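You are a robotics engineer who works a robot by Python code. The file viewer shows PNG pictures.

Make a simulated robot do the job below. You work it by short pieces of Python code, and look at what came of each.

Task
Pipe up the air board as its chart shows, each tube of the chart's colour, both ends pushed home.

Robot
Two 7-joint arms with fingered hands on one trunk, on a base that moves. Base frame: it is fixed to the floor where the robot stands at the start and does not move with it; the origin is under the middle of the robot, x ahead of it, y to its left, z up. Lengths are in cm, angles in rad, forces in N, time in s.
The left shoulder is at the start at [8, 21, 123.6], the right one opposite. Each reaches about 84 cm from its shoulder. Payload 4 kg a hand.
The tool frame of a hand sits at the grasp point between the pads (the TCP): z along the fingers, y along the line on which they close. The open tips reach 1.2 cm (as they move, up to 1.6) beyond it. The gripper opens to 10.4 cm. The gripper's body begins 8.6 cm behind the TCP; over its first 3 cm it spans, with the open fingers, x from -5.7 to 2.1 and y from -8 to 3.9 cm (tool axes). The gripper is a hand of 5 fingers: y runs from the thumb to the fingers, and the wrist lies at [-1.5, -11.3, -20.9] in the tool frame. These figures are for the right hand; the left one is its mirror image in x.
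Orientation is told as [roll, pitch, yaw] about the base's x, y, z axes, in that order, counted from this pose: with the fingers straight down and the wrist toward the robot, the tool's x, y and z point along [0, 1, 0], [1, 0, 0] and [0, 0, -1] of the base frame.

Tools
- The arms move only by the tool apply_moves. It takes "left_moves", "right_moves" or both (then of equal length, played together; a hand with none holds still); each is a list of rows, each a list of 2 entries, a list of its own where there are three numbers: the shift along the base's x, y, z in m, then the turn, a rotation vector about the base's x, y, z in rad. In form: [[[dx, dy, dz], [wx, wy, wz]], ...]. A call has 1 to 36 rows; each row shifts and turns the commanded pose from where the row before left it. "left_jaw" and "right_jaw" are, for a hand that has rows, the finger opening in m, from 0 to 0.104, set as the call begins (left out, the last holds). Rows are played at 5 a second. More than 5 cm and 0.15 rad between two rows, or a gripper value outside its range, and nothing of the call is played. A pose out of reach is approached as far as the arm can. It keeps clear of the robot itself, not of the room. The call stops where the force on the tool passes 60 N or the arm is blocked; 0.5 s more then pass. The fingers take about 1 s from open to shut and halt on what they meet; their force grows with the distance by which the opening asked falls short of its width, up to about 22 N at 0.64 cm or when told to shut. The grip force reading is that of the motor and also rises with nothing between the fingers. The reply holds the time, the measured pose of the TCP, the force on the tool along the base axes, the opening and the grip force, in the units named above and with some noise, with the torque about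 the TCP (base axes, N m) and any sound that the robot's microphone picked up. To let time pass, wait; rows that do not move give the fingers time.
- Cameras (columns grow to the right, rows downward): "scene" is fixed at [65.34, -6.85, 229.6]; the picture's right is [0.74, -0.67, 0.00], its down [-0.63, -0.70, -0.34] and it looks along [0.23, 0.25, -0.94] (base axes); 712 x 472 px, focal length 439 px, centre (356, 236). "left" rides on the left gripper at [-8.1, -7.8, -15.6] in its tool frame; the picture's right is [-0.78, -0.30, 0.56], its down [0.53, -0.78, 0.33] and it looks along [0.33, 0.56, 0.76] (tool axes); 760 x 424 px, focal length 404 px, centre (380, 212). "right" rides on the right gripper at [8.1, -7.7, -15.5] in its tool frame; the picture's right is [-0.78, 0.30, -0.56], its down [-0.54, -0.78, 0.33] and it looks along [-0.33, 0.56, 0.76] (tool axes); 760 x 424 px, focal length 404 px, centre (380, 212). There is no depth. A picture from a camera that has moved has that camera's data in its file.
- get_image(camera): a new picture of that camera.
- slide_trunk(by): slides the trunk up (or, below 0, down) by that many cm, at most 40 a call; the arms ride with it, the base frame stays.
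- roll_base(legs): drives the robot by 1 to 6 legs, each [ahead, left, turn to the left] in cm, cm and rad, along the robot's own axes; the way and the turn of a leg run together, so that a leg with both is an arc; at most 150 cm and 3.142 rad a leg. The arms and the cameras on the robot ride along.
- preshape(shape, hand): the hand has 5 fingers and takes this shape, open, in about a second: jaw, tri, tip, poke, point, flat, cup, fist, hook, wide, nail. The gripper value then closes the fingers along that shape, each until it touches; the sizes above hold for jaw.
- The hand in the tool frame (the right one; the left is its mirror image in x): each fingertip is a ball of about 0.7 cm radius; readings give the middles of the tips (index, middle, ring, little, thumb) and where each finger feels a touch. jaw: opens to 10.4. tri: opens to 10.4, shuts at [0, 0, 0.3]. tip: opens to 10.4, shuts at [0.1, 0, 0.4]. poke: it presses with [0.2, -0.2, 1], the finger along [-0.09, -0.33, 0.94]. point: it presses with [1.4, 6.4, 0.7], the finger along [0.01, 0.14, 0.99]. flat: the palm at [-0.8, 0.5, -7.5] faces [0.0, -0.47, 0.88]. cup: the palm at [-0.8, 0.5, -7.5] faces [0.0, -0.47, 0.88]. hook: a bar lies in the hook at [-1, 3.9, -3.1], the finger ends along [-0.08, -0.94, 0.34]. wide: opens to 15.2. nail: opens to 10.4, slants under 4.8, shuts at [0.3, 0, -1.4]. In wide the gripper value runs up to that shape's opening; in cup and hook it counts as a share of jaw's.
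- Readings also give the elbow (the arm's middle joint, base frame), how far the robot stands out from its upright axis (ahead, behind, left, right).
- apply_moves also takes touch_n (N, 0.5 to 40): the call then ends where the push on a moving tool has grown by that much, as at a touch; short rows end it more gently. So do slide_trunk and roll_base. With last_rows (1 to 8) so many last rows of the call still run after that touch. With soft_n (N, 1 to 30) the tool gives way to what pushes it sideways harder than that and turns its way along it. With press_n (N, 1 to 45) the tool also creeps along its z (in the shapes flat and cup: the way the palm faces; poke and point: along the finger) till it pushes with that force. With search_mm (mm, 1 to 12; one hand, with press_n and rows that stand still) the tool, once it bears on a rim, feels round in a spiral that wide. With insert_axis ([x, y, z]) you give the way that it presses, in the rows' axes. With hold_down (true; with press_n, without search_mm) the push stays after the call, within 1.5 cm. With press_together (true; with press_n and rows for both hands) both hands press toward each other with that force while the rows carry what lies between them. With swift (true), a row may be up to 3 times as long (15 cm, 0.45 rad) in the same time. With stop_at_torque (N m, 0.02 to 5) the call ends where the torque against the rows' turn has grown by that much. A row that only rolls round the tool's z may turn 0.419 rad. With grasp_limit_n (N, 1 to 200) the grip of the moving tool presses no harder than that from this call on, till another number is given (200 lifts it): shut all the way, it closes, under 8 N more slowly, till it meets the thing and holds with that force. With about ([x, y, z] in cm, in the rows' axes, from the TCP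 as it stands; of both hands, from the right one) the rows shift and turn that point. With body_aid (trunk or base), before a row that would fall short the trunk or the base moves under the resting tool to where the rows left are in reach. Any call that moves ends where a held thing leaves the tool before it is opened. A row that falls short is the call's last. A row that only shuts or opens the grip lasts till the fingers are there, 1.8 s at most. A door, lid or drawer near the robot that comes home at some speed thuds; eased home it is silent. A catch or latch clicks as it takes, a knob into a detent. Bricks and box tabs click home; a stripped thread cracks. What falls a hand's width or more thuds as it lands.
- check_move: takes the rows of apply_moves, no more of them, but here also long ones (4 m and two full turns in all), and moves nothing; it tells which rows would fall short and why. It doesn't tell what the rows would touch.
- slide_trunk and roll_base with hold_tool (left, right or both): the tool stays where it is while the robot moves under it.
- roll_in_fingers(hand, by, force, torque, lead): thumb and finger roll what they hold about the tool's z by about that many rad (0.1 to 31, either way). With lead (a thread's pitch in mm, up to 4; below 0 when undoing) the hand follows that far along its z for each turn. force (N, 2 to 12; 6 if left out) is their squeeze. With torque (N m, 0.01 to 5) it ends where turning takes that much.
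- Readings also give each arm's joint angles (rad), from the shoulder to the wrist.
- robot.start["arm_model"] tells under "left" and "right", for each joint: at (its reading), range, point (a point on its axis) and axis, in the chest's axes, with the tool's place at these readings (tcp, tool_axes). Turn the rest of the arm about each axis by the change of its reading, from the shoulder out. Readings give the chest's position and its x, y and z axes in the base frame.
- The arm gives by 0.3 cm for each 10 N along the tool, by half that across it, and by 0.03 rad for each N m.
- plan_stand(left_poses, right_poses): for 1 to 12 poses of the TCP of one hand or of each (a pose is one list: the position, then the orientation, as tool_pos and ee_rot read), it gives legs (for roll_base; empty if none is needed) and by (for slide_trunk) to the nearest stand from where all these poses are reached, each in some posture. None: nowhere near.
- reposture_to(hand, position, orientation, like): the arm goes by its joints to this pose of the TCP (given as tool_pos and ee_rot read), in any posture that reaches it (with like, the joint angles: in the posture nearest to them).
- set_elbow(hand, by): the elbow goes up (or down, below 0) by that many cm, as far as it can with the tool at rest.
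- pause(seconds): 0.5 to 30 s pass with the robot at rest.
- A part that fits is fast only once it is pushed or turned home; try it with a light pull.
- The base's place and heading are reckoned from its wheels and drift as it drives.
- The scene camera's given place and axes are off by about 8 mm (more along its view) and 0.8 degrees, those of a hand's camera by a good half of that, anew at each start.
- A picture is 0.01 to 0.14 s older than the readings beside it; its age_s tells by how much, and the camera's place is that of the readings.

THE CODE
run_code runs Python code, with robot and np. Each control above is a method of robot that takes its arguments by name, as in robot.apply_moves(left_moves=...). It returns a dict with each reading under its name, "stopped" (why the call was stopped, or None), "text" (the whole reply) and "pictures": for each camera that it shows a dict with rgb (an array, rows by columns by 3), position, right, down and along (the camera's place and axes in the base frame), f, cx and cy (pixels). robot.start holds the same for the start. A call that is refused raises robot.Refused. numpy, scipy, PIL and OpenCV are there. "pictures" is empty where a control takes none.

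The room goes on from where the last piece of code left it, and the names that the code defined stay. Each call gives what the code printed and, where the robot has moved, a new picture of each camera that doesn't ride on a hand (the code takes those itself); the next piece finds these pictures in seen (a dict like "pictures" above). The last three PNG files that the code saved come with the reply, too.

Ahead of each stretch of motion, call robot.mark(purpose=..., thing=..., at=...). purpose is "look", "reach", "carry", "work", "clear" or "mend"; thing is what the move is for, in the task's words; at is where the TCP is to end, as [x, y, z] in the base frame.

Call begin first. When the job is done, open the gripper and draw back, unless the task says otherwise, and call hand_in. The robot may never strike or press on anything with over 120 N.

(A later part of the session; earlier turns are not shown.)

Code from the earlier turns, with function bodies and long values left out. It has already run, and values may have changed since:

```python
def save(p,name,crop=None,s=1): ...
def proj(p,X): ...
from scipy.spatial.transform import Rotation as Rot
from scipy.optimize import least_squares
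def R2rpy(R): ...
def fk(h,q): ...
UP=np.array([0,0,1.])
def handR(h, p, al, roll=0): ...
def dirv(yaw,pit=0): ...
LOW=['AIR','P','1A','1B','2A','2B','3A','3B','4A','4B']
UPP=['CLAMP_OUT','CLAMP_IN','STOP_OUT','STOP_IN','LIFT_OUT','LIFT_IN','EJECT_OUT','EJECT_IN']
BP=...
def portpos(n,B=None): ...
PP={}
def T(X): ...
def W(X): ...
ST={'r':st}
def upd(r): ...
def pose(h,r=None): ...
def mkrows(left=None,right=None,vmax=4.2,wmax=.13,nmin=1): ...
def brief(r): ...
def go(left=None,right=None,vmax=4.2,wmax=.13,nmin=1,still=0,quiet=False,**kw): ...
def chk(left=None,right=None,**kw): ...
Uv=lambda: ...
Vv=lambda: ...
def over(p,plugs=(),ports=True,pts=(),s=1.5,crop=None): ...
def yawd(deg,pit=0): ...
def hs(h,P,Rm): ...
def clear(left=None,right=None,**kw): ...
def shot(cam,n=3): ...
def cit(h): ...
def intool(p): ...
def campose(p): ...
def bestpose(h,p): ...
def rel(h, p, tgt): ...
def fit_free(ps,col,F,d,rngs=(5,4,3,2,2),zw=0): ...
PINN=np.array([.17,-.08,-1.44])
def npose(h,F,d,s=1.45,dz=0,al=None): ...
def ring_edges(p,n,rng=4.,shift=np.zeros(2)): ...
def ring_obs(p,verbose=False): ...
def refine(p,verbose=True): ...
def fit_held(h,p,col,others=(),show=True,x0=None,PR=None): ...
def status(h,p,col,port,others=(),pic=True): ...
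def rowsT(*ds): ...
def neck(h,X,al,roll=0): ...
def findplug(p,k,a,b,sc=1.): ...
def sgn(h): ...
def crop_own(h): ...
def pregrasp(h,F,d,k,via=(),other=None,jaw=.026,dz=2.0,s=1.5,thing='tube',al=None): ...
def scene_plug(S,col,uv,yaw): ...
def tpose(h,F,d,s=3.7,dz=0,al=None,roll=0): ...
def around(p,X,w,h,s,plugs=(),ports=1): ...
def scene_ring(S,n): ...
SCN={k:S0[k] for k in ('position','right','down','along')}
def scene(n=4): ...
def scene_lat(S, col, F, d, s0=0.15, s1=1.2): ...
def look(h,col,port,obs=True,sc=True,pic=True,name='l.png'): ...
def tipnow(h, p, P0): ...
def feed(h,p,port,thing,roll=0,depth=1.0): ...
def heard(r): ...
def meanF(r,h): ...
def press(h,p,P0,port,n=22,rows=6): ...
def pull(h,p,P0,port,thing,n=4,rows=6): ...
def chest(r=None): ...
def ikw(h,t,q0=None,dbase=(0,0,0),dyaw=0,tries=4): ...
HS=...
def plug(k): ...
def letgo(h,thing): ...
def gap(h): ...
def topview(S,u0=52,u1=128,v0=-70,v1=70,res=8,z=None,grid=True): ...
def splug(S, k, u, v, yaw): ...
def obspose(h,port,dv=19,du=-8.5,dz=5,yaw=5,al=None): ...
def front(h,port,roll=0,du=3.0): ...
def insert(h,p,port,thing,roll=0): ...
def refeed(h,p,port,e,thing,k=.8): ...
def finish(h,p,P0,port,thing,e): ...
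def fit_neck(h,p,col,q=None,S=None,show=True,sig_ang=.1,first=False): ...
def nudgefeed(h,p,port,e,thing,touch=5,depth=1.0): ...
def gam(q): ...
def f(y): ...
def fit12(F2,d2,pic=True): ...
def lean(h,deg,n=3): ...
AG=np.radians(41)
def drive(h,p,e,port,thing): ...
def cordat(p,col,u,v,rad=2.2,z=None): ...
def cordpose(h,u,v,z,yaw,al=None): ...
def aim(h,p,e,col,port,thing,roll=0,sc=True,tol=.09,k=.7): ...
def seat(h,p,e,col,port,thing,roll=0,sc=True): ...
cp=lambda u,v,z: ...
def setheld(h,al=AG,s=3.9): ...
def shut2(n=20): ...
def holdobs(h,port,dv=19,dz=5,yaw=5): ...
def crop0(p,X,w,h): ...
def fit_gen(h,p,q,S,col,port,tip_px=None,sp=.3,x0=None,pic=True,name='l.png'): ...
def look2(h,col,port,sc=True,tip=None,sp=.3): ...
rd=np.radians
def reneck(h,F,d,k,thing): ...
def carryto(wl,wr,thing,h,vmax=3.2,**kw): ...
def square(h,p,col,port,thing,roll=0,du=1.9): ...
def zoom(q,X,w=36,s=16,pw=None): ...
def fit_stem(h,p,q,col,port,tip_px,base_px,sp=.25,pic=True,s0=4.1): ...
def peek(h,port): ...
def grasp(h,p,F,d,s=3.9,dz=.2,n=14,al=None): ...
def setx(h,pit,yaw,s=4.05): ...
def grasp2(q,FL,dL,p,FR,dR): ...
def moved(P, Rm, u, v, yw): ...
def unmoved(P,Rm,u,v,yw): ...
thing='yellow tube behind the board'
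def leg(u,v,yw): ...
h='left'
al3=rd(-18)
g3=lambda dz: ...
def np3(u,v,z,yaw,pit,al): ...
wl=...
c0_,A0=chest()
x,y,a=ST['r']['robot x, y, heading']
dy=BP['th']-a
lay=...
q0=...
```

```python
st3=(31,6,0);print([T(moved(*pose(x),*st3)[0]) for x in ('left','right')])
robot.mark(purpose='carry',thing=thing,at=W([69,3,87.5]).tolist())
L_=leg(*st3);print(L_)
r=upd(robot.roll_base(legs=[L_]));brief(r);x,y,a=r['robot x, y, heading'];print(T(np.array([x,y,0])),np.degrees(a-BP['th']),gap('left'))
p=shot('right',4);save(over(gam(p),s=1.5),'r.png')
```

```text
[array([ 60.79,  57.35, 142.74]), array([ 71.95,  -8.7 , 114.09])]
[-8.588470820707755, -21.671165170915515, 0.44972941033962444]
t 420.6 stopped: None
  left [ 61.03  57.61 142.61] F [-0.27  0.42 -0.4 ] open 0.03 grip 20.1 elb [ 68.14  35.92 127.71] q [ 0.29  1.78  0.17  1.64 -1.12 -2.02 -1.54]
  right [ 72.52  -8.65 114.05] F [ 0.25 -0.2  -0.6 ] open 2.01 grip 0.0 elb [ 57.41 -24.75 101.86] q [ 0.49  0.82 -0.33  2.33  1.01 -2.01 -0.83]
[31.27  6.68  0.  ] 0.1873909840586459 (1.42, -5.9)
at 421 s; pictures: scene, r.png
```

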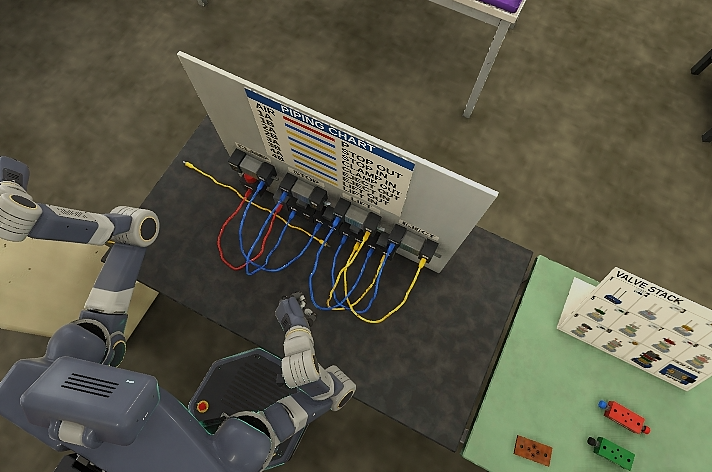

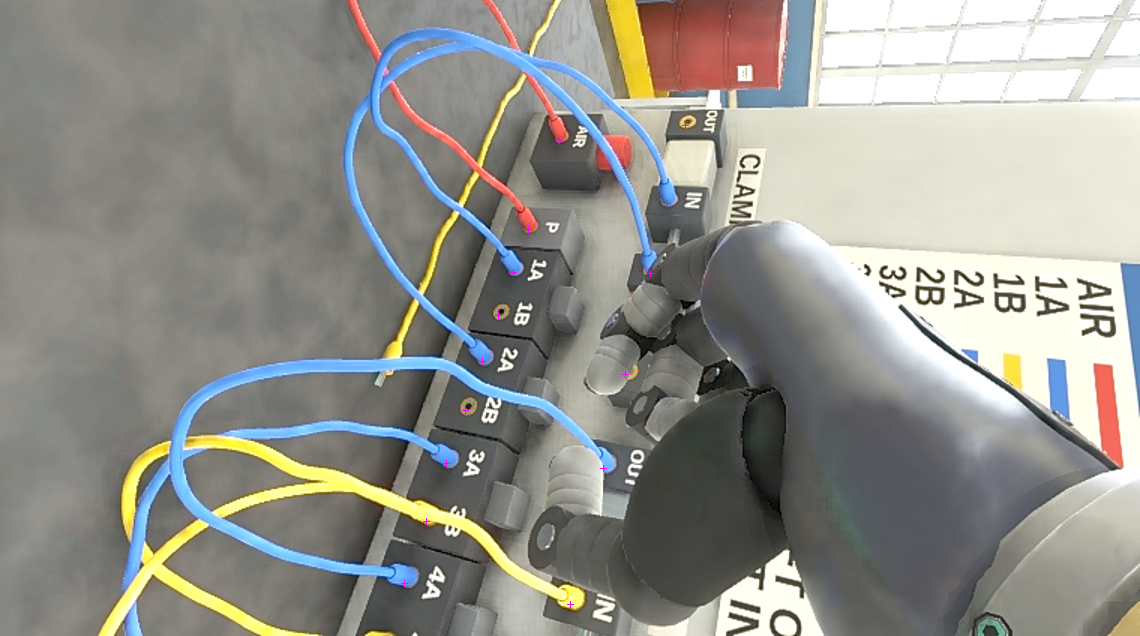

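```python
save(shot('left',2),'l.png');save(gam(scene(4)),'top.png',crop=(0,130,260,330),s=4)
lay=[np3(70,58,144,65,66,al3),np3(71,58,141,25,60,al3),np3(71,48,135,5,55,al3),np3(70.5,31,119,-10,45,al3),np3(70,14,103,-30,32,al3),np3(69,5,91.5,-48,20,al3),np3(68.5,3,87.6,-55,14,al3)]
wr=[(W([74,-24,116]),handR('right',yawd(-5),AG)),(W([76,-30,115]),handR('right',yawd(-5),AG))]
o=clear(lay,wr,vmax=3.5);chk(lay,wr,vmax=3.5)
q0=None
for w in lay: q0,e_,el=ikw('left',w,q0=q0,tries=1);print('err %.2f'%e_,q0.round(2),el.round(0),T(hs('left',*w)[13]).round(0))
```

```text
37 rows; min hand-hand 27.1, board 14.7, table 1.0; max sep 78.7
Traceback (most recent call last):
  File "code175", line 5, in <module>
    o=clear(lay,wr,vmax=3.5);chk(lay,wr,vmax=3.5)
                             ~~~^^^^^^^^^^^^^^^^^
  File "code14", line 43, in chk
    rows=mkrows(left,right,**kw);r=robot.check_move(**rows);print(len(list(rows.values())[0]),'rows:',r['text'][:900])
                                   ~~~~~~~~~~~~~~~~^^^^^^^^
Refused: the rows must be a list of 1 to 36 entries
at 421 s; pictures: l.png, top.png
```

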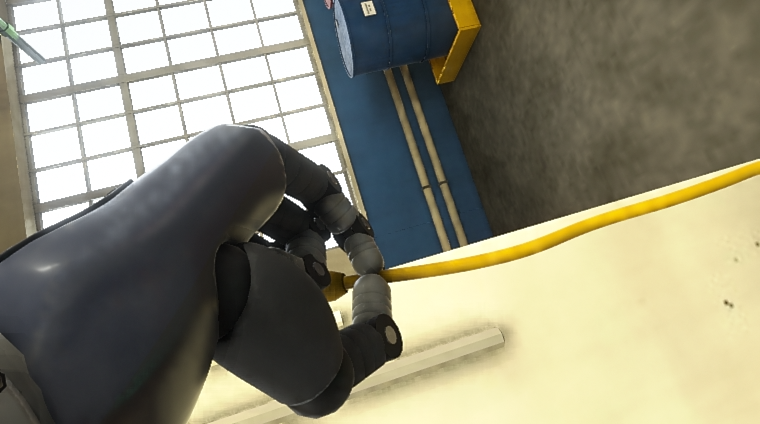

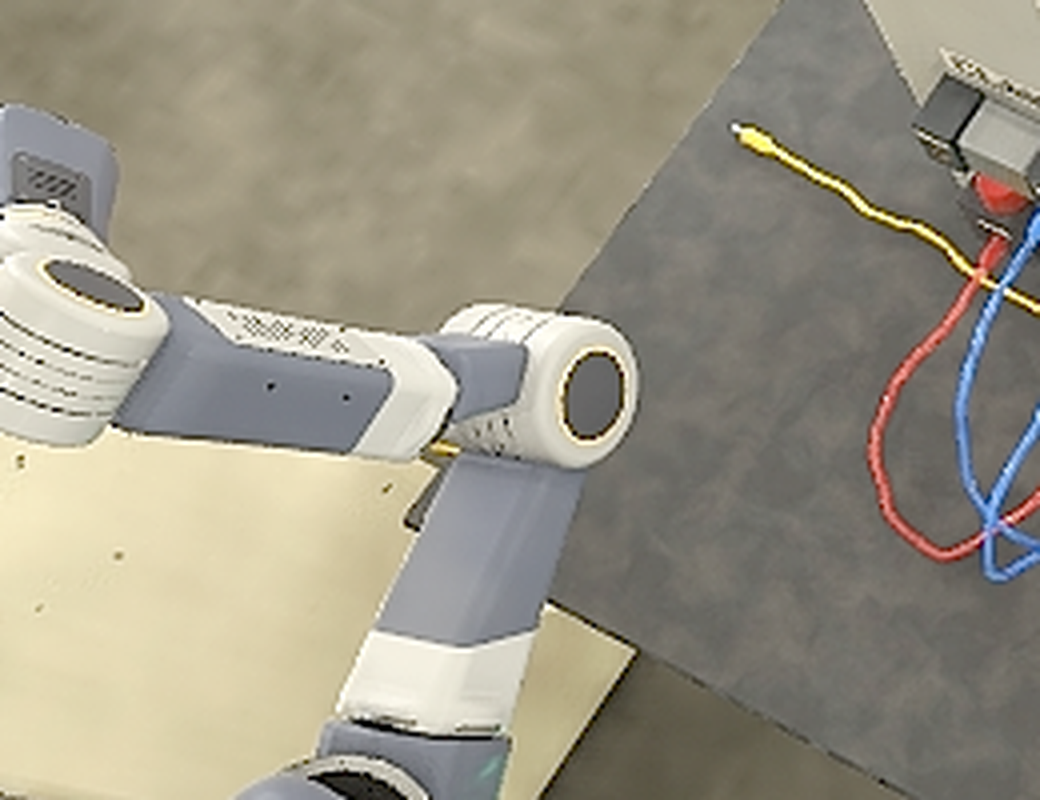

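```python
o=clear(lay,wr,vmax=4,wmax=.14);chk(lay,wr,vmax=4,wmax=.14)
q0=None
for w in lay: q0,e_,el=ikw('left',w,q0=q0,tries=1);print('err %.2f'%e_,q0.round(2),el.round(0),T(hs('left',*w)[13]).round(0))
```

```text
33 rows; min hand-hand 27.1, board 14.7, table 1.0; max sep 78.9
33 rows: left hand would fall short: row 5, 6, 7, 8, 9, 10, 11, 12, 13, 14, 15 (row 5: the arm would meet the robot's body; short by 0.6 cm and 0.052 rad; another posture of the arm reaches the last pose; with body_aid the robot looks for a place from which the rows are in reach)
left fingertips at the last pose, as now bent (base frame): [[62.6, 26.2, 87.5], [64.2, 26.0, 92.0], [65.8, 25.1, 92.5], [66.9, 24.6, 93.0], [63.5, 27.3, 87.6]]
right fingertips at the last pose, as now bent (base frame): [[79.9, -0.2, 115.9], [79.2, -2.5, 119.2], [80.0, -2.7, 120.9], [80.4, -2.7, 122.1], [80.9, -3.6, 116.1]]
err 0.16 [ 0.17  2.14  0.82  1.36 -0.98 -1.99 -2.01] [ 65.  30. 139.] [ 54.  51. 158.]
err 8.36 [ 0.19  2.14  1.14  1.29 -0.99 -1.99 -2.43] [ 65.  31. 139.] [ 56.  63. 157.]
err 10.70 [-0.28  2.14  1.12  1.62 -1.37 -1.99 -2.79] [ 63.  19. 139.] [ 60.  58. 152.]
err 3.48 [-0.64  2.14  1.42  1.87 -1.65 -1.99 -2.98] [ 58.  11. 140.] [ 65.  43. 137.]
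err 0.00 [-0.95  1.74  1.76  1.81 -1.35 -1.95 -2.98] [ 55.   2. 129.] [ 73.  25. 122.]
err 0.00 [-1.05  1.5   1.94  1.38 -1.3  -1.79 -2.79] [ 52.   1. 122.] [ 78.  12. 111.]
err 0.00 [-1.04  1.4   1.96  1.15 -1.34 -1.76 -2.68] [ 53.   1. 119.] [ 79.   7. 107.]
at 421 s; pictures: scene
```

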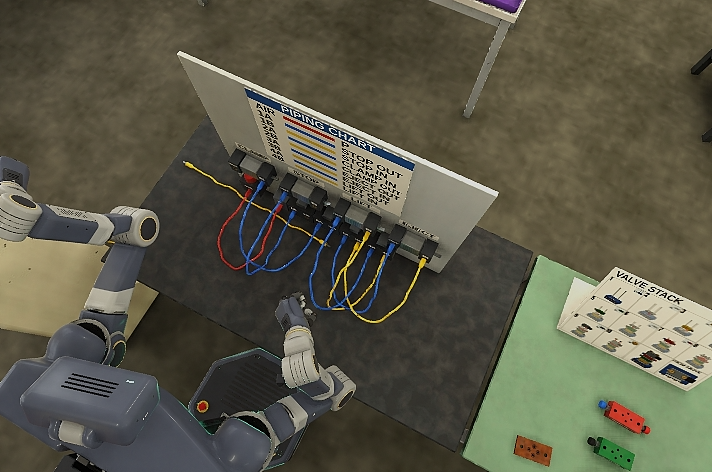

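```python
for pits in ((88,88,85,72,50,28,14),(89,89,89,80,60,32,14)):
    pos=[(70,58,144,75),(72,58,141,35),(72,48,135,12),(71.5,31,119,-5),(70.5,14,103,-25),(69,5,91.5,-45),(68.5,3,87.6,-55)]
    lay=[np3(*a,b,al3) for a,b in zip(pos,pits)]
    o=clear(lay,wr,vmax=4,wmax=.14);chk(lay,wr,vmax=4,wmax=.14)
    q0=None
    for w in lay: q0,e_,el=ikw('left',w,q0=q0,tries=1);print('err %.2f'%e_,q0.round(2),el.round(0),T(hs('left',*w)[13]).round(0))
```

```text
33 rows; min hand-hand 27.1, board 14.7, table 1.0; max sep 78.8
33 rows: left hand would fall short: row 10, 11, 12, 13, 14, 15, 16, 17, 18, 19, 20, 21, 22, 23, 24, 25, 26, 27, 28, 29, 30, 31, 32, 33 (row 10: the arm would meet the robot's body; short by 0.8 cm and 0.14 rad; another posture of the arm reaches the last pose; with body_aid the robot looks for a place from which the rows are in reach)
left fingertips at the last pose, as now bent (base frame): [[62.5, 26.2, 87.5], [64.2, 26.0, 92.0], [65.7, 25.2, 92.5], [66.9, 24.6, 93.0], [63.5, 27.3, 87.6]]
right fingertips at the last pose, as now bent (base frame): [[79.9, -0.2, 115.9], [79.2, -2.5, 119.2], [80.0, -2.7, 120.9], [80.4, -2.7, 122.1], [80.9, -3.6, 116.1]]
err 0.00 [ 0.24  1.76  0.46  1.71 -0.59 -1.92 -1.94] [ 68.  34. 127.] [ 55.  44. 152.]
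err 2.45 [ 0.13  2.14  1.14  1.58 -0.76 -1.99 -2.67] [ 65.  29. 139.] [ 51.  57. 149.]
err 7.26 [-0.28  2.14  1.14  1.88 -0.99 -1.99 -2.96] [ 63.  19. 139.] [ 53.  55. 144.]
err 6.16 [-0.75  2.11  1.28  2.09 -1.32 -1.99 -2.98] [ 57.   8. 138.] [ 58.  43. 132.]
err 2.03 [-1.08  1.57  1.66  2.03 -0.92 -1.99 -2.98] [ 52.   0. 124.] [ 67.  28. 120.]
err 0.00 [-1.13  1.35  1.8   1.52 -1.   -1.9  -2.83] [ 50.   0. 118.] [ 76.  14. 111.]
err 0.00 [-1.08  1.27  1.76  1.15 -1.12 -1.89 -2.64] [ 51.   1. 115.] [ 79.   7. 107.]
34 rows; min hand-hand 27.1, board 14.7, table 1.0; max sep 78.6
34 rows: left hand would fall short: row 10, 11, 12, 13, 14, 15, 16, 17, 18, 19, 20, 21, 22, 23, 24, 25, 26, 27, 28, 29, 30, 31, 32, 33, 34 (row 10: the arm would meet the robot's body; short by 0.8 cm and 0.14 rad; another posture of the arm reaches the last pose; with body_aid the robot looks for a place from which the rows are in reach)
left fingertips at the last pose, as now bent (base frame): [[62.5, 26.2, 87.5], [64.1, 25.9, 92.0], [65.7, 25.1, 92.6], [66.8, 24.6, 93.0], [63.5, 27.2, 87.7]]
right fingertips at the last pose, as now bent (base frame): [[80.0, -0.2, 115.8], [79.2, -2.5, 119.0], [80.1, -2.6, 120.7], [80.4, -2.6, 121.9], [80.9, -3.5, 115.9]]
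err 0.00 [ 0.26  1.74  0.44  1.72 -0.56 -1.92 -1.94] [ 68.  34. 127.] [ 55.  44. 152.]
err 2.37 [ 0.13  2.14  1.14  1.59 -0.75 -1.99 -2.69] [ 65.  29. 139.] [ 51.  57. 149.]
err 7.17 [-0.28  2.14  1.15  1.91 -0.94 -1.99 -2.98] [ 63.  19. 139.] [ 52.  55. 143.]
err 7.45 [-0.83  1.97  1.21  2.23 -1.1  -1.99 -2.98] [ 57.   6. 135.] [ 56.  44. 130.]
err 3.22 [-1.18  1.43  1.68  2.16 -0.63 -1.99 -2.98] [ 49.  -1. 120.] [ 65.  29. 119.]
err 0.00 [-1.16  1.25  1.71  1.57 -0.82 -1.97 -2.83] [ 49.   0. 114.] [ 75.  15. 111.]
err 0.00 [-1.09  1.19  1.64  1.15 -0.98 -1.96 -2.6 ] [ 50.   2. 113.] [ 79.   7. 107.]
at 421 s; pictures: scene
```

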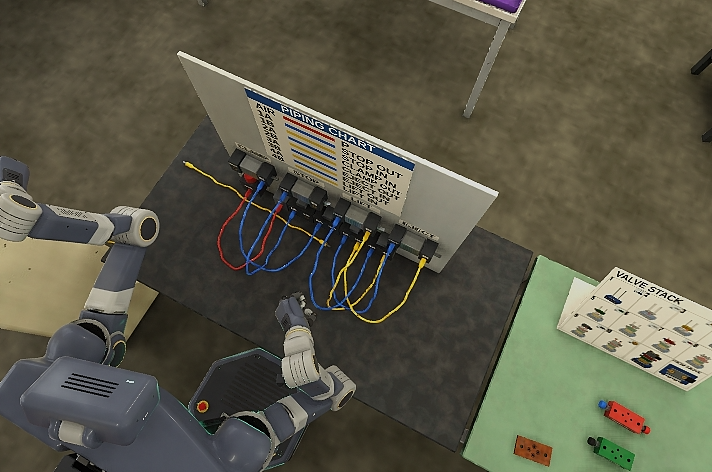

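```python
V={'late':[(68,58,142,95,80),(68,48,135,85,82),(68,31,119,60,75),(69,14,103,20,50),(69,6,92,-15,25),(69,3,87.6,-35,12)],
   'orig':[(67,35,144,85,74),(67,2,143.5,72,70),(67,10,137,76,66),(67,27,121,84,52),(67,44,103,88,35),(67,54,91,90,18),(67,56,87.4,90,12)],
   'orig2':[(67,35,144,85,85),(67,4,143.5,60,85),(67,12,137,66,80),(67,28,121,80,65),(67,44,103,88,45),(67,54,91,90,28),(67,56,87.4,90,20)]}
wr=[(W([74,-28,114]),handR('right',yawd(-5),AG)),(W([76,-36,112]),handR('right',yawd(-5),AG))]
for k,v in V.items():
    lay=[np3(*a,al3) for a in v];print(k)
    o=clear(lay,wr,vmax=4.6,wmax=.14);rows=mkrows(lay,wr,vmax=4.6,wmax=.14);print(robot.check_move(**rows)['text'].split('\n')[0][:400])
```

```text
late
27 rows; min hand-hand 31.5, board 15.6, table 1.0; max sep 75.6
left hand would fall short: row 12, 13, 14, 15, 16, 17, 18, 19, 20, 21, 22, 23, 24, 25, 26, 27 (row 12: the arm would meet the robot's body; short by 4.1 cm and 0.105 rad; another posture of the arm reaches the last pose; with body_aid the robot looks for a place from which the rows are in reach)
orig
31 rows; min hand-hand 16.5, board 23.5, table 0.8; max sep 96.0
left hand would fall short: row 7, 8, 9, 10, 11, 12, 13, 30, 31 (row 7: the arm would meet the robot's body; short by 1.9 cm and 0.017 rad; another posture of the arm reaches the last pose; with body_aid the robot looks for a place from which the rows are in reach)
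orig2
31 rows; min hand-hand 19.1, board 23.5, table 0.8; max sep 96.2
every row is in reach
at 421 s; pictures: scene
```

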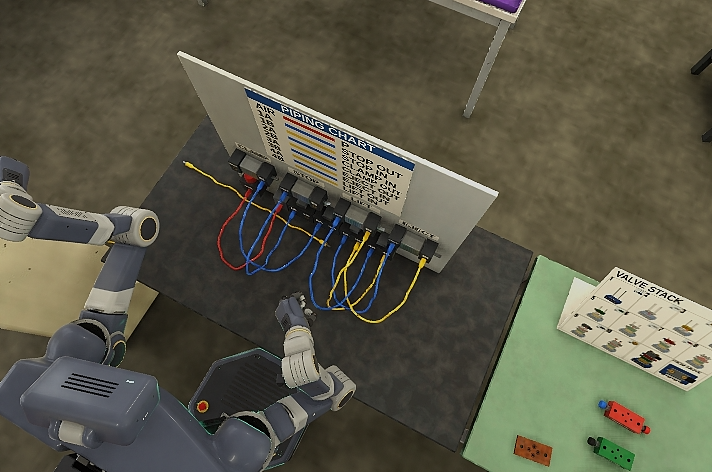

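```python
lay=[np3(*a,al3) for a in V['orig2']]
wr=[(W([75,-22,114]),handR('right',yawd(-20),AG))]
o=clear(lay[:2],wr,vmax=4);print(robot.check_move(**mkrows(lay[:2],wr,vmax=4,wmax=.13))['text'].split('\n')[0][:300])
robot.mark(purpose='carry',thing=thing,at=lay[-1][0].tolist())
r=go(lay[:2],wr,vmax=4,wmax=.13);print(gap('left'))
p=shot('right',2);save(over(gam(p),s=1.2),'r.png');S=scene(3);save(topview(S,52,112,-62,62,9),'top.png')
```

```text
15 rows; min hand-hand 17.4, board 24.4, table 28.0; max sep 72.0
every row is in reach
t 425.1 stopped: None
  left [ 67.36   5.11 143.34] F [-0.67 -0.07 -1.  ] open 0.03 grip 19.4 elb [ 48.23  -1.33 123.11] q [-1.27  1.63 -0.04  1.32 -1.56 -1.94 -1.12]
  right [ 74.84 -21.95 114.03] F [ 0.22  0.88 -0.2 ] open 2.01 grip 0.2 elb [ 48.22 -35.96 103.95] q [ 1.14  0.93 -0.58  2.15  1.3  -1.74 -0.98]
  > left joints allow a turn about the tool's z of: [0.0, -2.094]
  > right joints allow a turn about the tool's z of: [1.047, -1.745]
(1.42, -5.9)
at 427 s; pictures: scene, r.png, top.png
```

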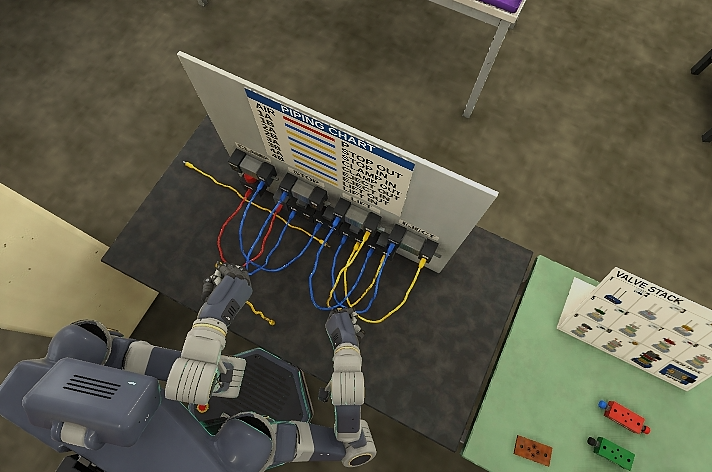

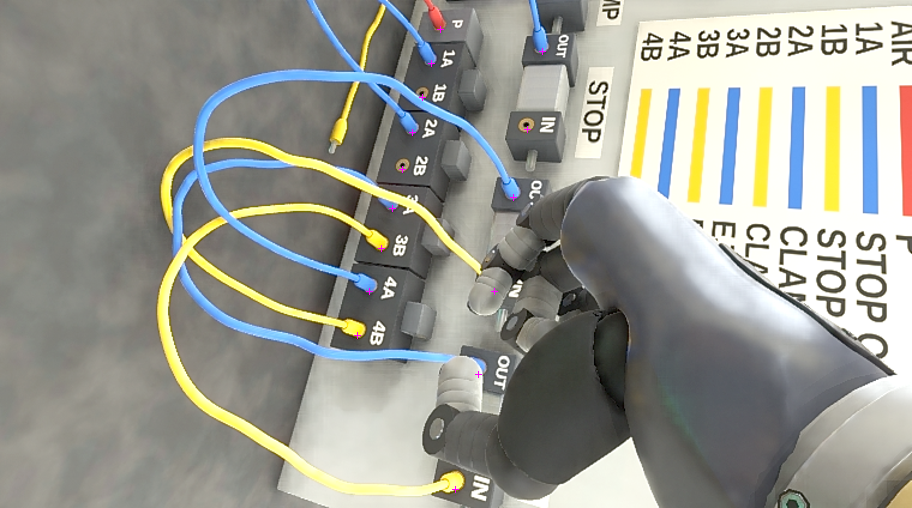

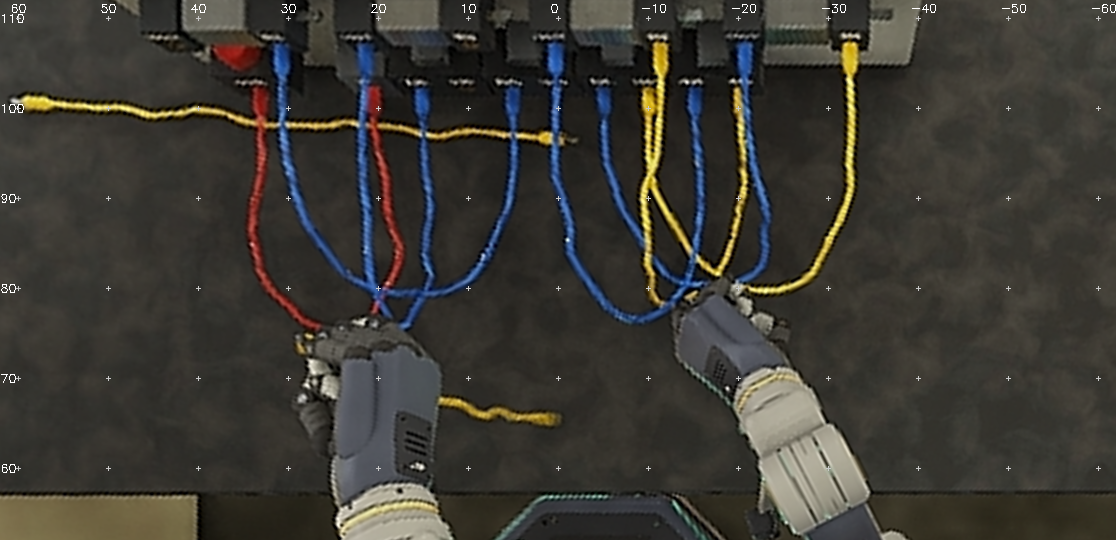

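```python
lay=[np3(*a,al3) for a in [(68,12,137.5,66,80),(68,28,121.5,80,65),(68,44,103.5,88,45),(68,53.5,91.5,90,28),(68,55.5,87.6,90,20)]]
r=carryto(lay,None,thing,'left',vmax=3.5)
p=shot('left',2);save(over(gam(p),s=1.2),'l.png');S=scene(4);save(topview(S,52,112,-62,66,9),'top.png')
```

```text
20 rows; min hand-hand 18.0, board 24.6, table 1.0; max sep 82.8
t 434.9 stopped: None
  left [68.48 55.51 85.79] F [0.78 0.67 0.4 ] open 0.03 grip 20.2 elb [ 63.76  27.05 106.26] q [ 0.06  0.95  1.65  1.66 -0.3  -1.63 -1.74]
  right [ 74.86 -21.88 114.07] F [0.6  0.74 0.  ] open 2.01 grip 0.0 elb [ 48.02 -35.7  103.89] q [ 1.15  0.92 -0.58  2.15  1.3  -1.74 -0.99]
  > left joints allow a turn about the tool's z of: [1.745, -1.571]
(1.42, -5.9) (3.41, -4.74)
at 435 s; pictures: scene, l.png, top.png
```

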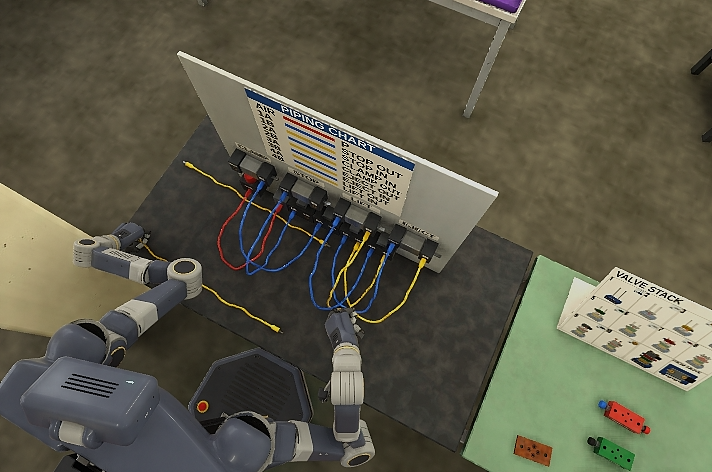

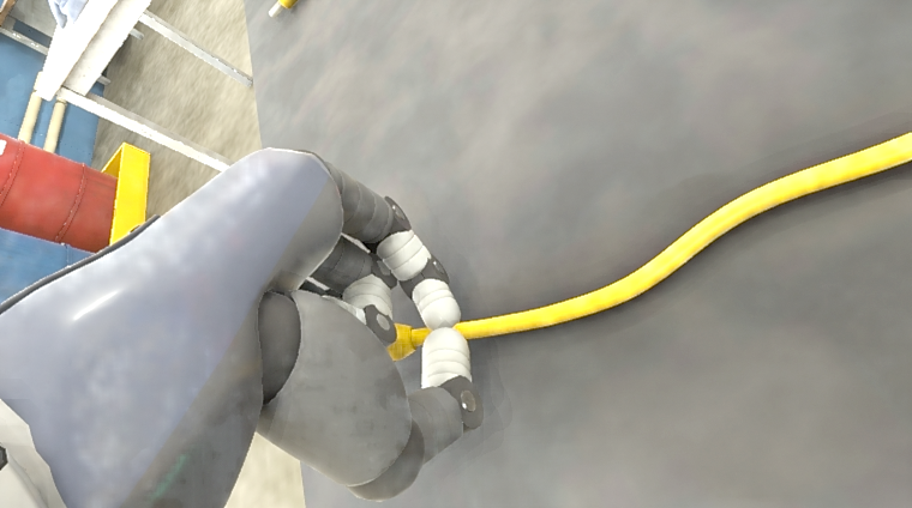

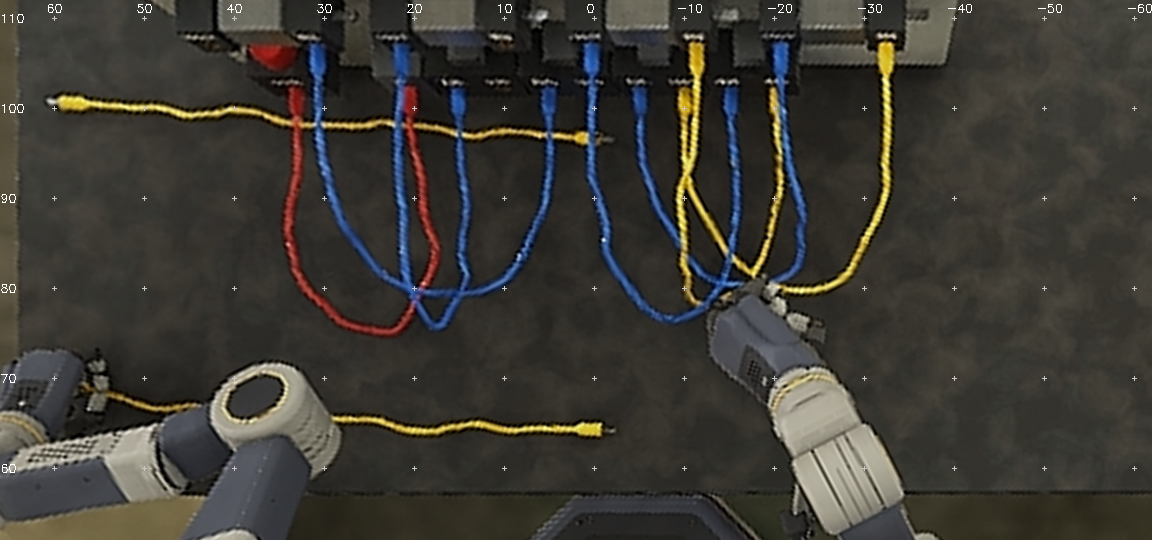

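```python
def shift_world(dx):
    # the odometry frame has drifted: move board and scene camera by (du,dv,dth about the base)
    x,y,a=ST['r']['robot x, y, heading'];c=np.array([x,y,0.]);Rz=Rot.from_rotvec([0,0,dx[2]]).as_matrix();t=W([dx[0],dx[1],0.])
    mv=lambda X:Rz@(X-c)+c+t
    old={n:portpos(n) for n in ('AIR','P','1A','CLAMP_OUT')};B=dict(BP);B['th']=BP['th']+dx[2];U,V_=dirv(B['th']),dirv(B['th']+np.pi/2)
    n={k:mv(v) for k,v in old.items()}
    B.update(uair=n['AIR']@U,vair=n['AIR']@V_,vp=n['P']@V_,ul=n['1A']@U,vl=n['1A']@V_,uu=n['CLAMP_OUT']@U,vu=n['CLAMP_OUT']@V_)
    return B,dict(position=mv(SCN['position']),right=Rz@SCN['right'],down=Rz@SCN['down'],along=Rz@SCN['along']),mv
pr=shot('right',6);ks=ring_obs(pr,True)
RELOC=[pr]
def reloc(ps,prior=(1,1,.006),apply=False):
    def f(dx):
        B=shift_world(dx)[0];o=[]
        for p_ in ps:
            for k,v in p_['obs'].items():
                if k in LOW+UPP: o.append((proj(p_,portpos(k,B))-v[:2])/v[2])
        return np.r_[np.concatenate(o),np.array(dx)/prior]
    r=least_squares(f,np.zeros(3),loss='soft_l1',x_scale=[1,1,.01]);print('drift',r.x[:2],'%.4f'%r.x[2],'res',np.abs(r.fun[:-3]).round(1))
    if apply:
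        B,Sc,mv=shift_world(r.x)
        for k in PP: PP[k]=mv(PP[k])
        BP.update(B);SCN.update(Sc)
    return r.x
reloc(RELOC);save(over(gam(pr),s=1.5),'r.png')
def sp(u,v,z,yaw,pit,roll=0):
    d_=yawd(yaw,pit);Rm=handR('left',d_,AG,rd(roll));return (W([u,v,z])-Rm@(PINN*[-1,1,1]),Rm)
path=[(101,55.8,87,88,0),(99,60,97,88,15),(94,61,115,85,40),(86,59,132,70,55),(80,56,142,45,60),(77,45,133,25,55),(76,25,119,10,35),(82,4,108,3,15),(90,0,99,0,3)]
for q00 in ([.1,.9,-.3,.5,0,-.5,-.5],):
    q0=np.array(q00)
    for a in path: w=sp(*a);q0,e_,el=ikw('left',w,q0=q0,tries=1);print(a,'err %.2f'%e_,q0.round(2),el.round(0),T(hs('left',*w)[13]).round(0))
```

```text
1B [ 1.49 -2.54] 30 rad err px 0.18
2B [ 1.66 -2.48] 48 rad err px 0.27
3B [ 1.41 -3.64] 18 rad err px -0.25
4B [ 2.12 -3.85] 28 rad err px -0.14
STOP_IN [ 1.09 -2.49] 48 rad err px 0.22
EJECT_IN [ 2.19 -4.96] 24 rad err px -0.01
drift [0.22 0.44] 0.0011 res [0.2 0.8 0.3 0.3 0.8 1.1 0.1 0.3 0.3 0.2 0.7 1. ]
(101, 55.8, 87, 88, 0) err 0.00 [ 0.41  0.94 -0.29  0.54 -0.33 -0.66 -0.24] [ 60.  37. 104.] [ 89.  45. 103.]
(99, 60, 97, 88, 15) err 0.00 [ 0.5   0.89 -0.34  0.85 -0.45 -0.81 -0.37] [ 58.  39. 103.] [ 87.  45. 109.]
(94, 61, 115, 85, 40) err 0.00 [ 0.62  0.86 -0.44  1.33 -0.53 -0.95 -0.71] [ 56.  41. 103.] [ 81.  43. 120.]
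(86, 59, 132, 70, 55) err 0.00 [ 0.82  0.96 -0.38  1.77 -0.   -1.04 -1.33] [ 55.  45. 105.] [ 69.  44. 132.]
(80, 56, 142, 45, 60) err 0.00 [ 1.01  1.18 -0.15  1.82  0.84 -1.22 -1.71] [ 54.  50. 110.] [ 58.  50. 140.]
(77, 45, 133, 25, 55) err 0.00 [ 1.02  0.88 -0.13  2.11  1.18 -1.33 -1.75] [ 50.  46. 103.] [ 55.  47. 133.]
(76, 25, 119, 10, 35) err 0.00 [ 0.74  0.51 -0.46  2.42  0.85 -1.43 -1.46] [48. 37. 97.] [ 56.  33. 125.]
(82, 4, 108, 3, 15) err 0.00 [ 0.13  0.6  -0.72  1.96  0.34 -1.26 -1.02] [55. 31. 98.] [ 66.  14. 120.]
(90, 0, 99, 0, 3) err 0.00 [ 0.03  0.73 -0.67  1.43  0.58 -1.04 -1.13] [ 58.  29. 100.] [ 78.  11. 114.]
at 435 s; pictures: r.png
```

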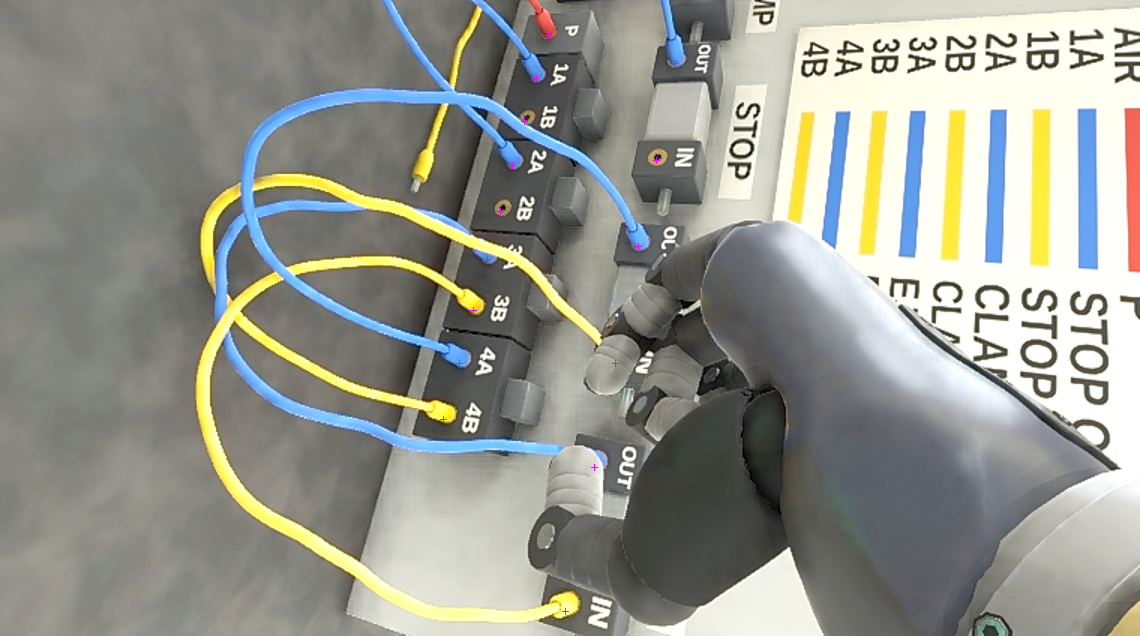

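```python
reloc(RELOC,apply=True);print({k:round(float(v),3) for k,v in BP.items()})
S=scene(5);F,d=splug(S,'y0L',101,58.5,86)
h='left';P0,R0_=pose(h);robot.mark(purpose='clear',thing=thing,at=(P0+UP*8).tolist())
upd(robot.apply_moves(left_moves=rowsT([0,0,-.3],[0,0,0]),left_jaw=.02))
P0,R0_=pose(h);r=go([(P0+UP*8+Uv()*2,R0_)],None,vmax=3.5,nmin=3,quiet=True)
tH=npose(h,F,d,s=3.9,dz=8,al=AG);qg,e_,el=ikw(h,tH,q0=np.array([.45,.9,-.3,.7,-.4,-.75,-.3]),tries=1);print(qg,e_,el)
qa=np.array(ST['r']['left_joint angles']); c,A=chest()
for s_ in np.linspace(0,1,9):
    o=fk(h,qa+(qg-qa)*s_);P,Rm=c+A@o[0],A@o[1];X=np.array([T(x) for x in hs(h,P,Rm)]);print(T(P).round(0),'low %.1f'%(X[:,2]-HS[:,3]).min(),'minv %.1f'%(X[:,1]-HS[:,3]).min(),T(c+A@o[2][3]).round(0))
S=scene(4);save(topview(S,52,112,-62,66,9),'top.png')
```

```text
drift [0.22 0.44] 0.0011 res [0.2 0.8 0.3 0.3 0.8 1.1 0.1 0.3 0.3 0.2 0.7 1. ]
{'th': 0.358, 'ul': 100.311, 'uu': 100.318, 'zl': 94.06, 'zu': 107.556, 'vl': 13.369, 'dl': 4.801, 'vu': 32.469, 'du': 18.004, 'wu': 9.992, 'vair': 30.467, 'uair': 100.322, 'vp': 18.467, 'zt': 86.813}
y0L [100.83  58.31  86.81]
[ 0.44  0.94 -0.25  0.8  -0.2  -0.87 -0.45] 1.3627599952059473e-05 [ 60.09  37.82 104.28]
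[70. 56. 94.] low 94.5 minv 44.6 [ 66.  28. 109.]
[75. 60. 97.] low 97.6 minv 46.5 [ 65.  29. 108.]
[ 79.  62. 100.] low 100.6 minv 47.2 [ 65.  30. 108.]
[ 84.  63. 103.] low 102.9 minv 46.8 [ 64.  31. 107.]
[ 89.  63. 104.] low 104.1 minv 45.6 [ 63.  33. 106.]
[ 93.  61. 104.] low 103.8 minv 43.8 [ 63.  34. 106.]
[ 97.  60. 102.] low 102.0 minv 41.8 [ 62.  35. 105.]
[99. 58. 98.] low 98.6 minv 40.0 [ 61.  37. 105.]
[101.  57.  94.] low 94.0 minv 38.7 [ 60.  38. 104.]
at 437 s; pictures: scene, top.png
```

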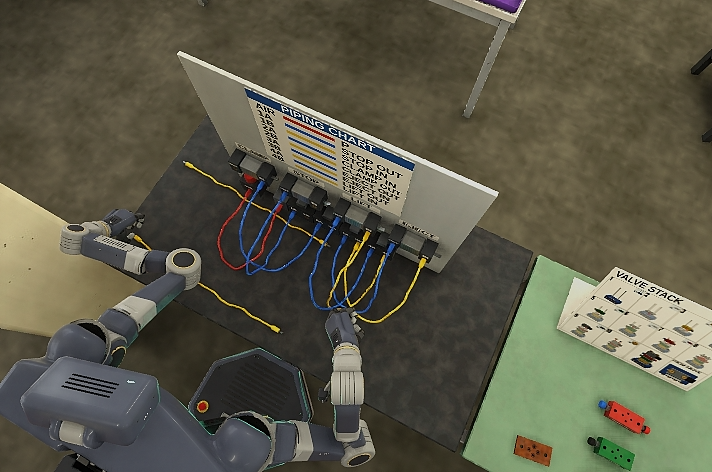

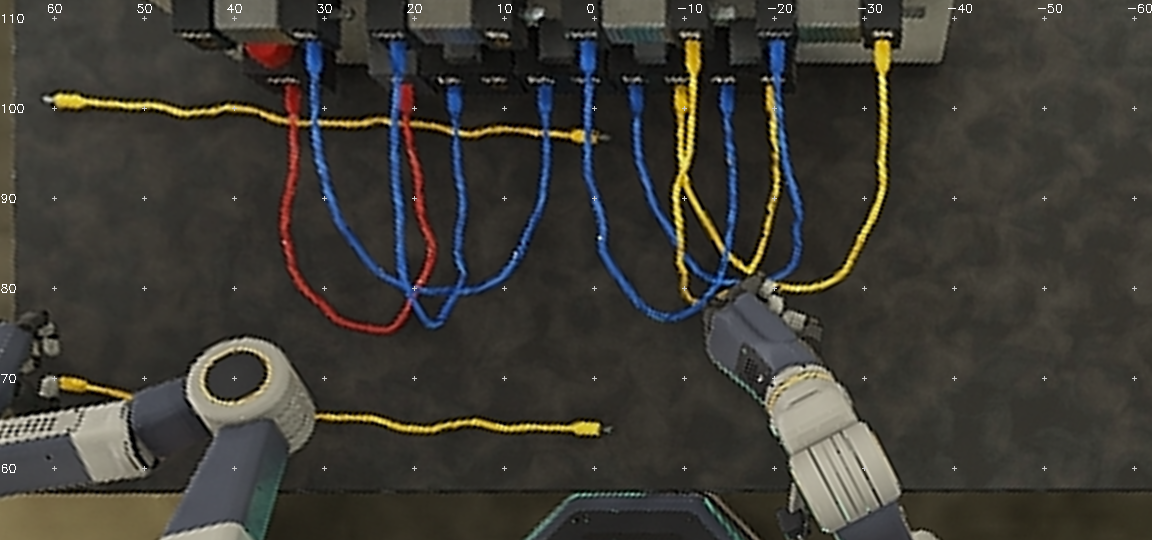

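```python
thing='yellow tube 2B to CLAMP OUT';port='2B'
robot.mark(purpose='reach',thing=thing,at=npose(h,F,d,s=3.9,al=AG)[0].tolist())
r=upd(robot.reposture_to(hand='left',position=tH[0].tolist(),orientation=[float(x) for x in R2rpy(tH[1])],like=qg.tolist()));brief(r)
p,F,d=pregrasp(h,F,d,'y0L',jaw=.02,dz=2.2,s=3.9,thing=thing,al=AG)
save(over(gam(p),[(F,d)],s=1.5),'l.png')
```

```text
t 440.8 stopped: None
  left [100.81  56.62  93.88] F [ 0.53 -0.3  -0.5 ] open 2.1 grip 0.0 elb [ 59.96  37.32 104.17] q [ 0.43  0.93 -0.21  0.81 -0.22 -0.88 -0.48]
  right [ 74.84 -21.95 114.07] F [ 0.61 -0.65  0.1 ] open 2.01 grip 0.1 elb [ 47.71 -35.74 104.02] q [ 1.15  0.92 -0.58  2.15  1.3  -1.74 -0.99]
2 rows; min hand-hand 57.0, board 7.1, table 2.2; max sep 86.8
t 441.8 stopped: None
  left [100.83  56.66  87.98] F [-0.14 -0.37 -0.1 ] open 2.1 grip 0.0 elb [ 59.47  36.95 103.07] q [ 0.42  0.9  -0.22  0.68 -0.27 -0.72 -0.4 ]
  right [ 74.85 -21.94 114.07] F [ 0.63 -0.02  0.  ] open 2.01 grip 0.1 elb [ 47.71 -35.74 104.02] q [ 1.15  0.92 -0.58  2.15  1.3  -1.74 -0.99]
  > left joints allow a turn about the tool's z of: [0.698, -1.047]
left no rings
y0L [100.8   58.82  86.81] yaw 87.9 21 0.12
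at 442 s; pictures: scene, l.png
```

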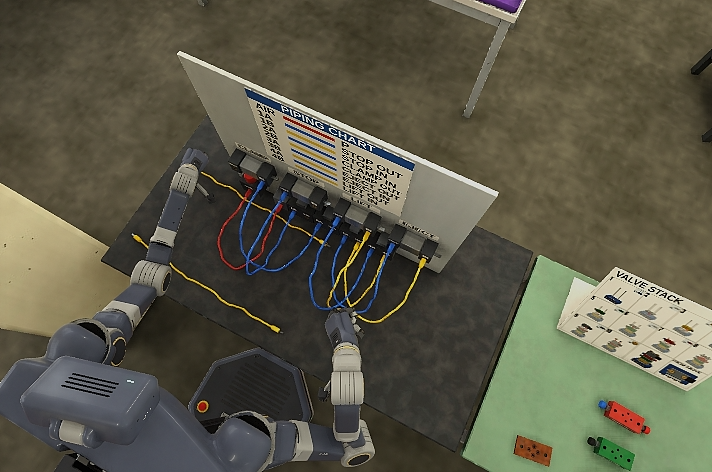

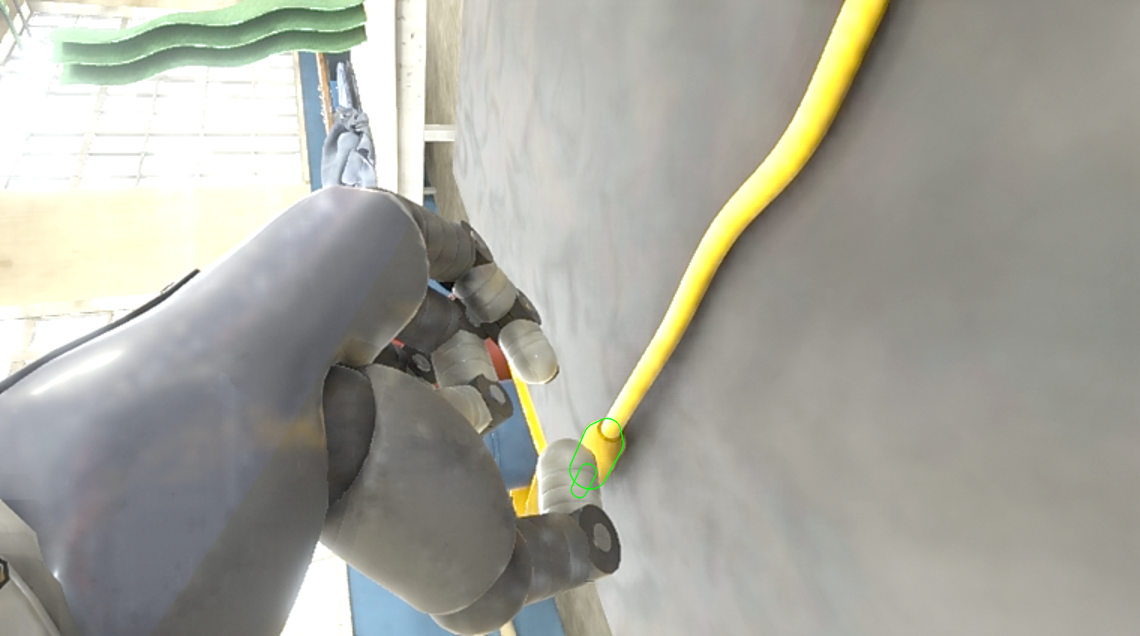

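```python
r=grasp(h,p,F,d,al=AG,n=20)
assert 1.35<gap(h)[0]<1.9
P0,R0_=pose(h)
p1=[(P0+UP*3+Vv()*1.5,R0_),sp(99,63,98,88,22),sp(95,65,115,85,50),sp(89,62,132,70,70),sp(83,57,142,45,78)]
p2=[sp(81,46,133,28,72),sp(80,26,119,10,48),sp(84,5,109,3,20),sp(90,0,100,0,4,8),front(h,port,10,2.7)]
for pp in (p1,p1+p2):
    o=clear(pp,None,vmax=4.8,wmax=.148)
    try: print(robot.check_move(**mkrows(pp,None,vmax=6,wmax=.2))['text'].split('\n')[0][:400])
    except Exception as ex: print(ex)
```

```text
grasp None (1.83, -4.67) grip 17.0 F [ 0.41 -0.02  1.47]
16 rows; min hand-hand 56.8, board 7.5, table 1.9; max sep 91.1
every row is in reach
33 rows; min hand-hand 17.4, board 4.2, table 1.9; max sep 91.2
every row is in reach
at 444 s; pictures: scene
```

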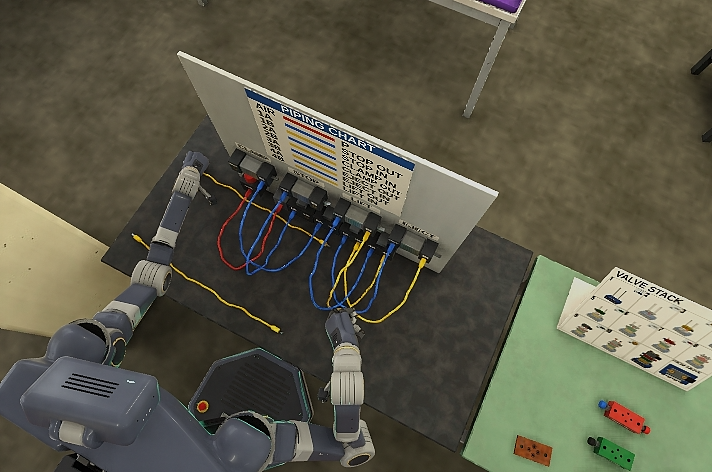

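```python
print(gap(h))
ob=obspose('right','2B',dv=23,dz=18.3);print(T(ob[0]))
r=carryto(p1,[(ob[0]-Uv()*8+UP*2,ob[1]),ob],thing,h,vmax=3.2)
p=shot('left',2);save(over(gam(p),s=1.2),'l.png');S=scene(4);save(topview(S,52,112,-62,66,9),'top.png')
q=shot('right',5);ring_obs(q,True);save(over(gam(q),s=1.5),'r.png')
```

```text
(1.83, -4.67)
[ 91.81 -24.04 112.36]
18 rows; min hand-hand 57.9, board 7.5, table 1.7; max sep 91.0
t 449.7 stopped: None
  left [ 83.9   57.85 142.8 ] F [ 0.99  0.38 -0.4 ] open 0.01 grip 8.5 elb [ 38.26  56.66 116.08] q [ 1.55  1.36 -0.95  1.76  0.84 -0.28 -1.37]
  right [ 91.9  -24.16 112.5 ] F [-0.02 -0.63 -0.3 ] open 2.01 grip 0.1 elb [ 54.93 -34.56 107.53] q [ 0.87  1.06 -0.57  1.35  1.45 -1.52 -1.84]
  > left joints allow a turn about the tool's z of: [0.698, -5.76]
  > right joints allow a turn about the tool's z of: [5.934, -1.92]
(1.46, -5.9) (3.41, -4.74)
2B [ 0.28 -1.27] 43 rad err px 0.27
3B [ 0.06 -1.55] 19 rad err px -0.07
4B [ 0.29 -1.56] 16 rad err px -0.12
STOP_IN [ 0.08 -1.42] 44 rad err px 0.26
LIFT_IN [ 0.27 -1.83] 25 rad err px -0.11
at 450 s; pictures: scene, l.png, top.png, r.png
```

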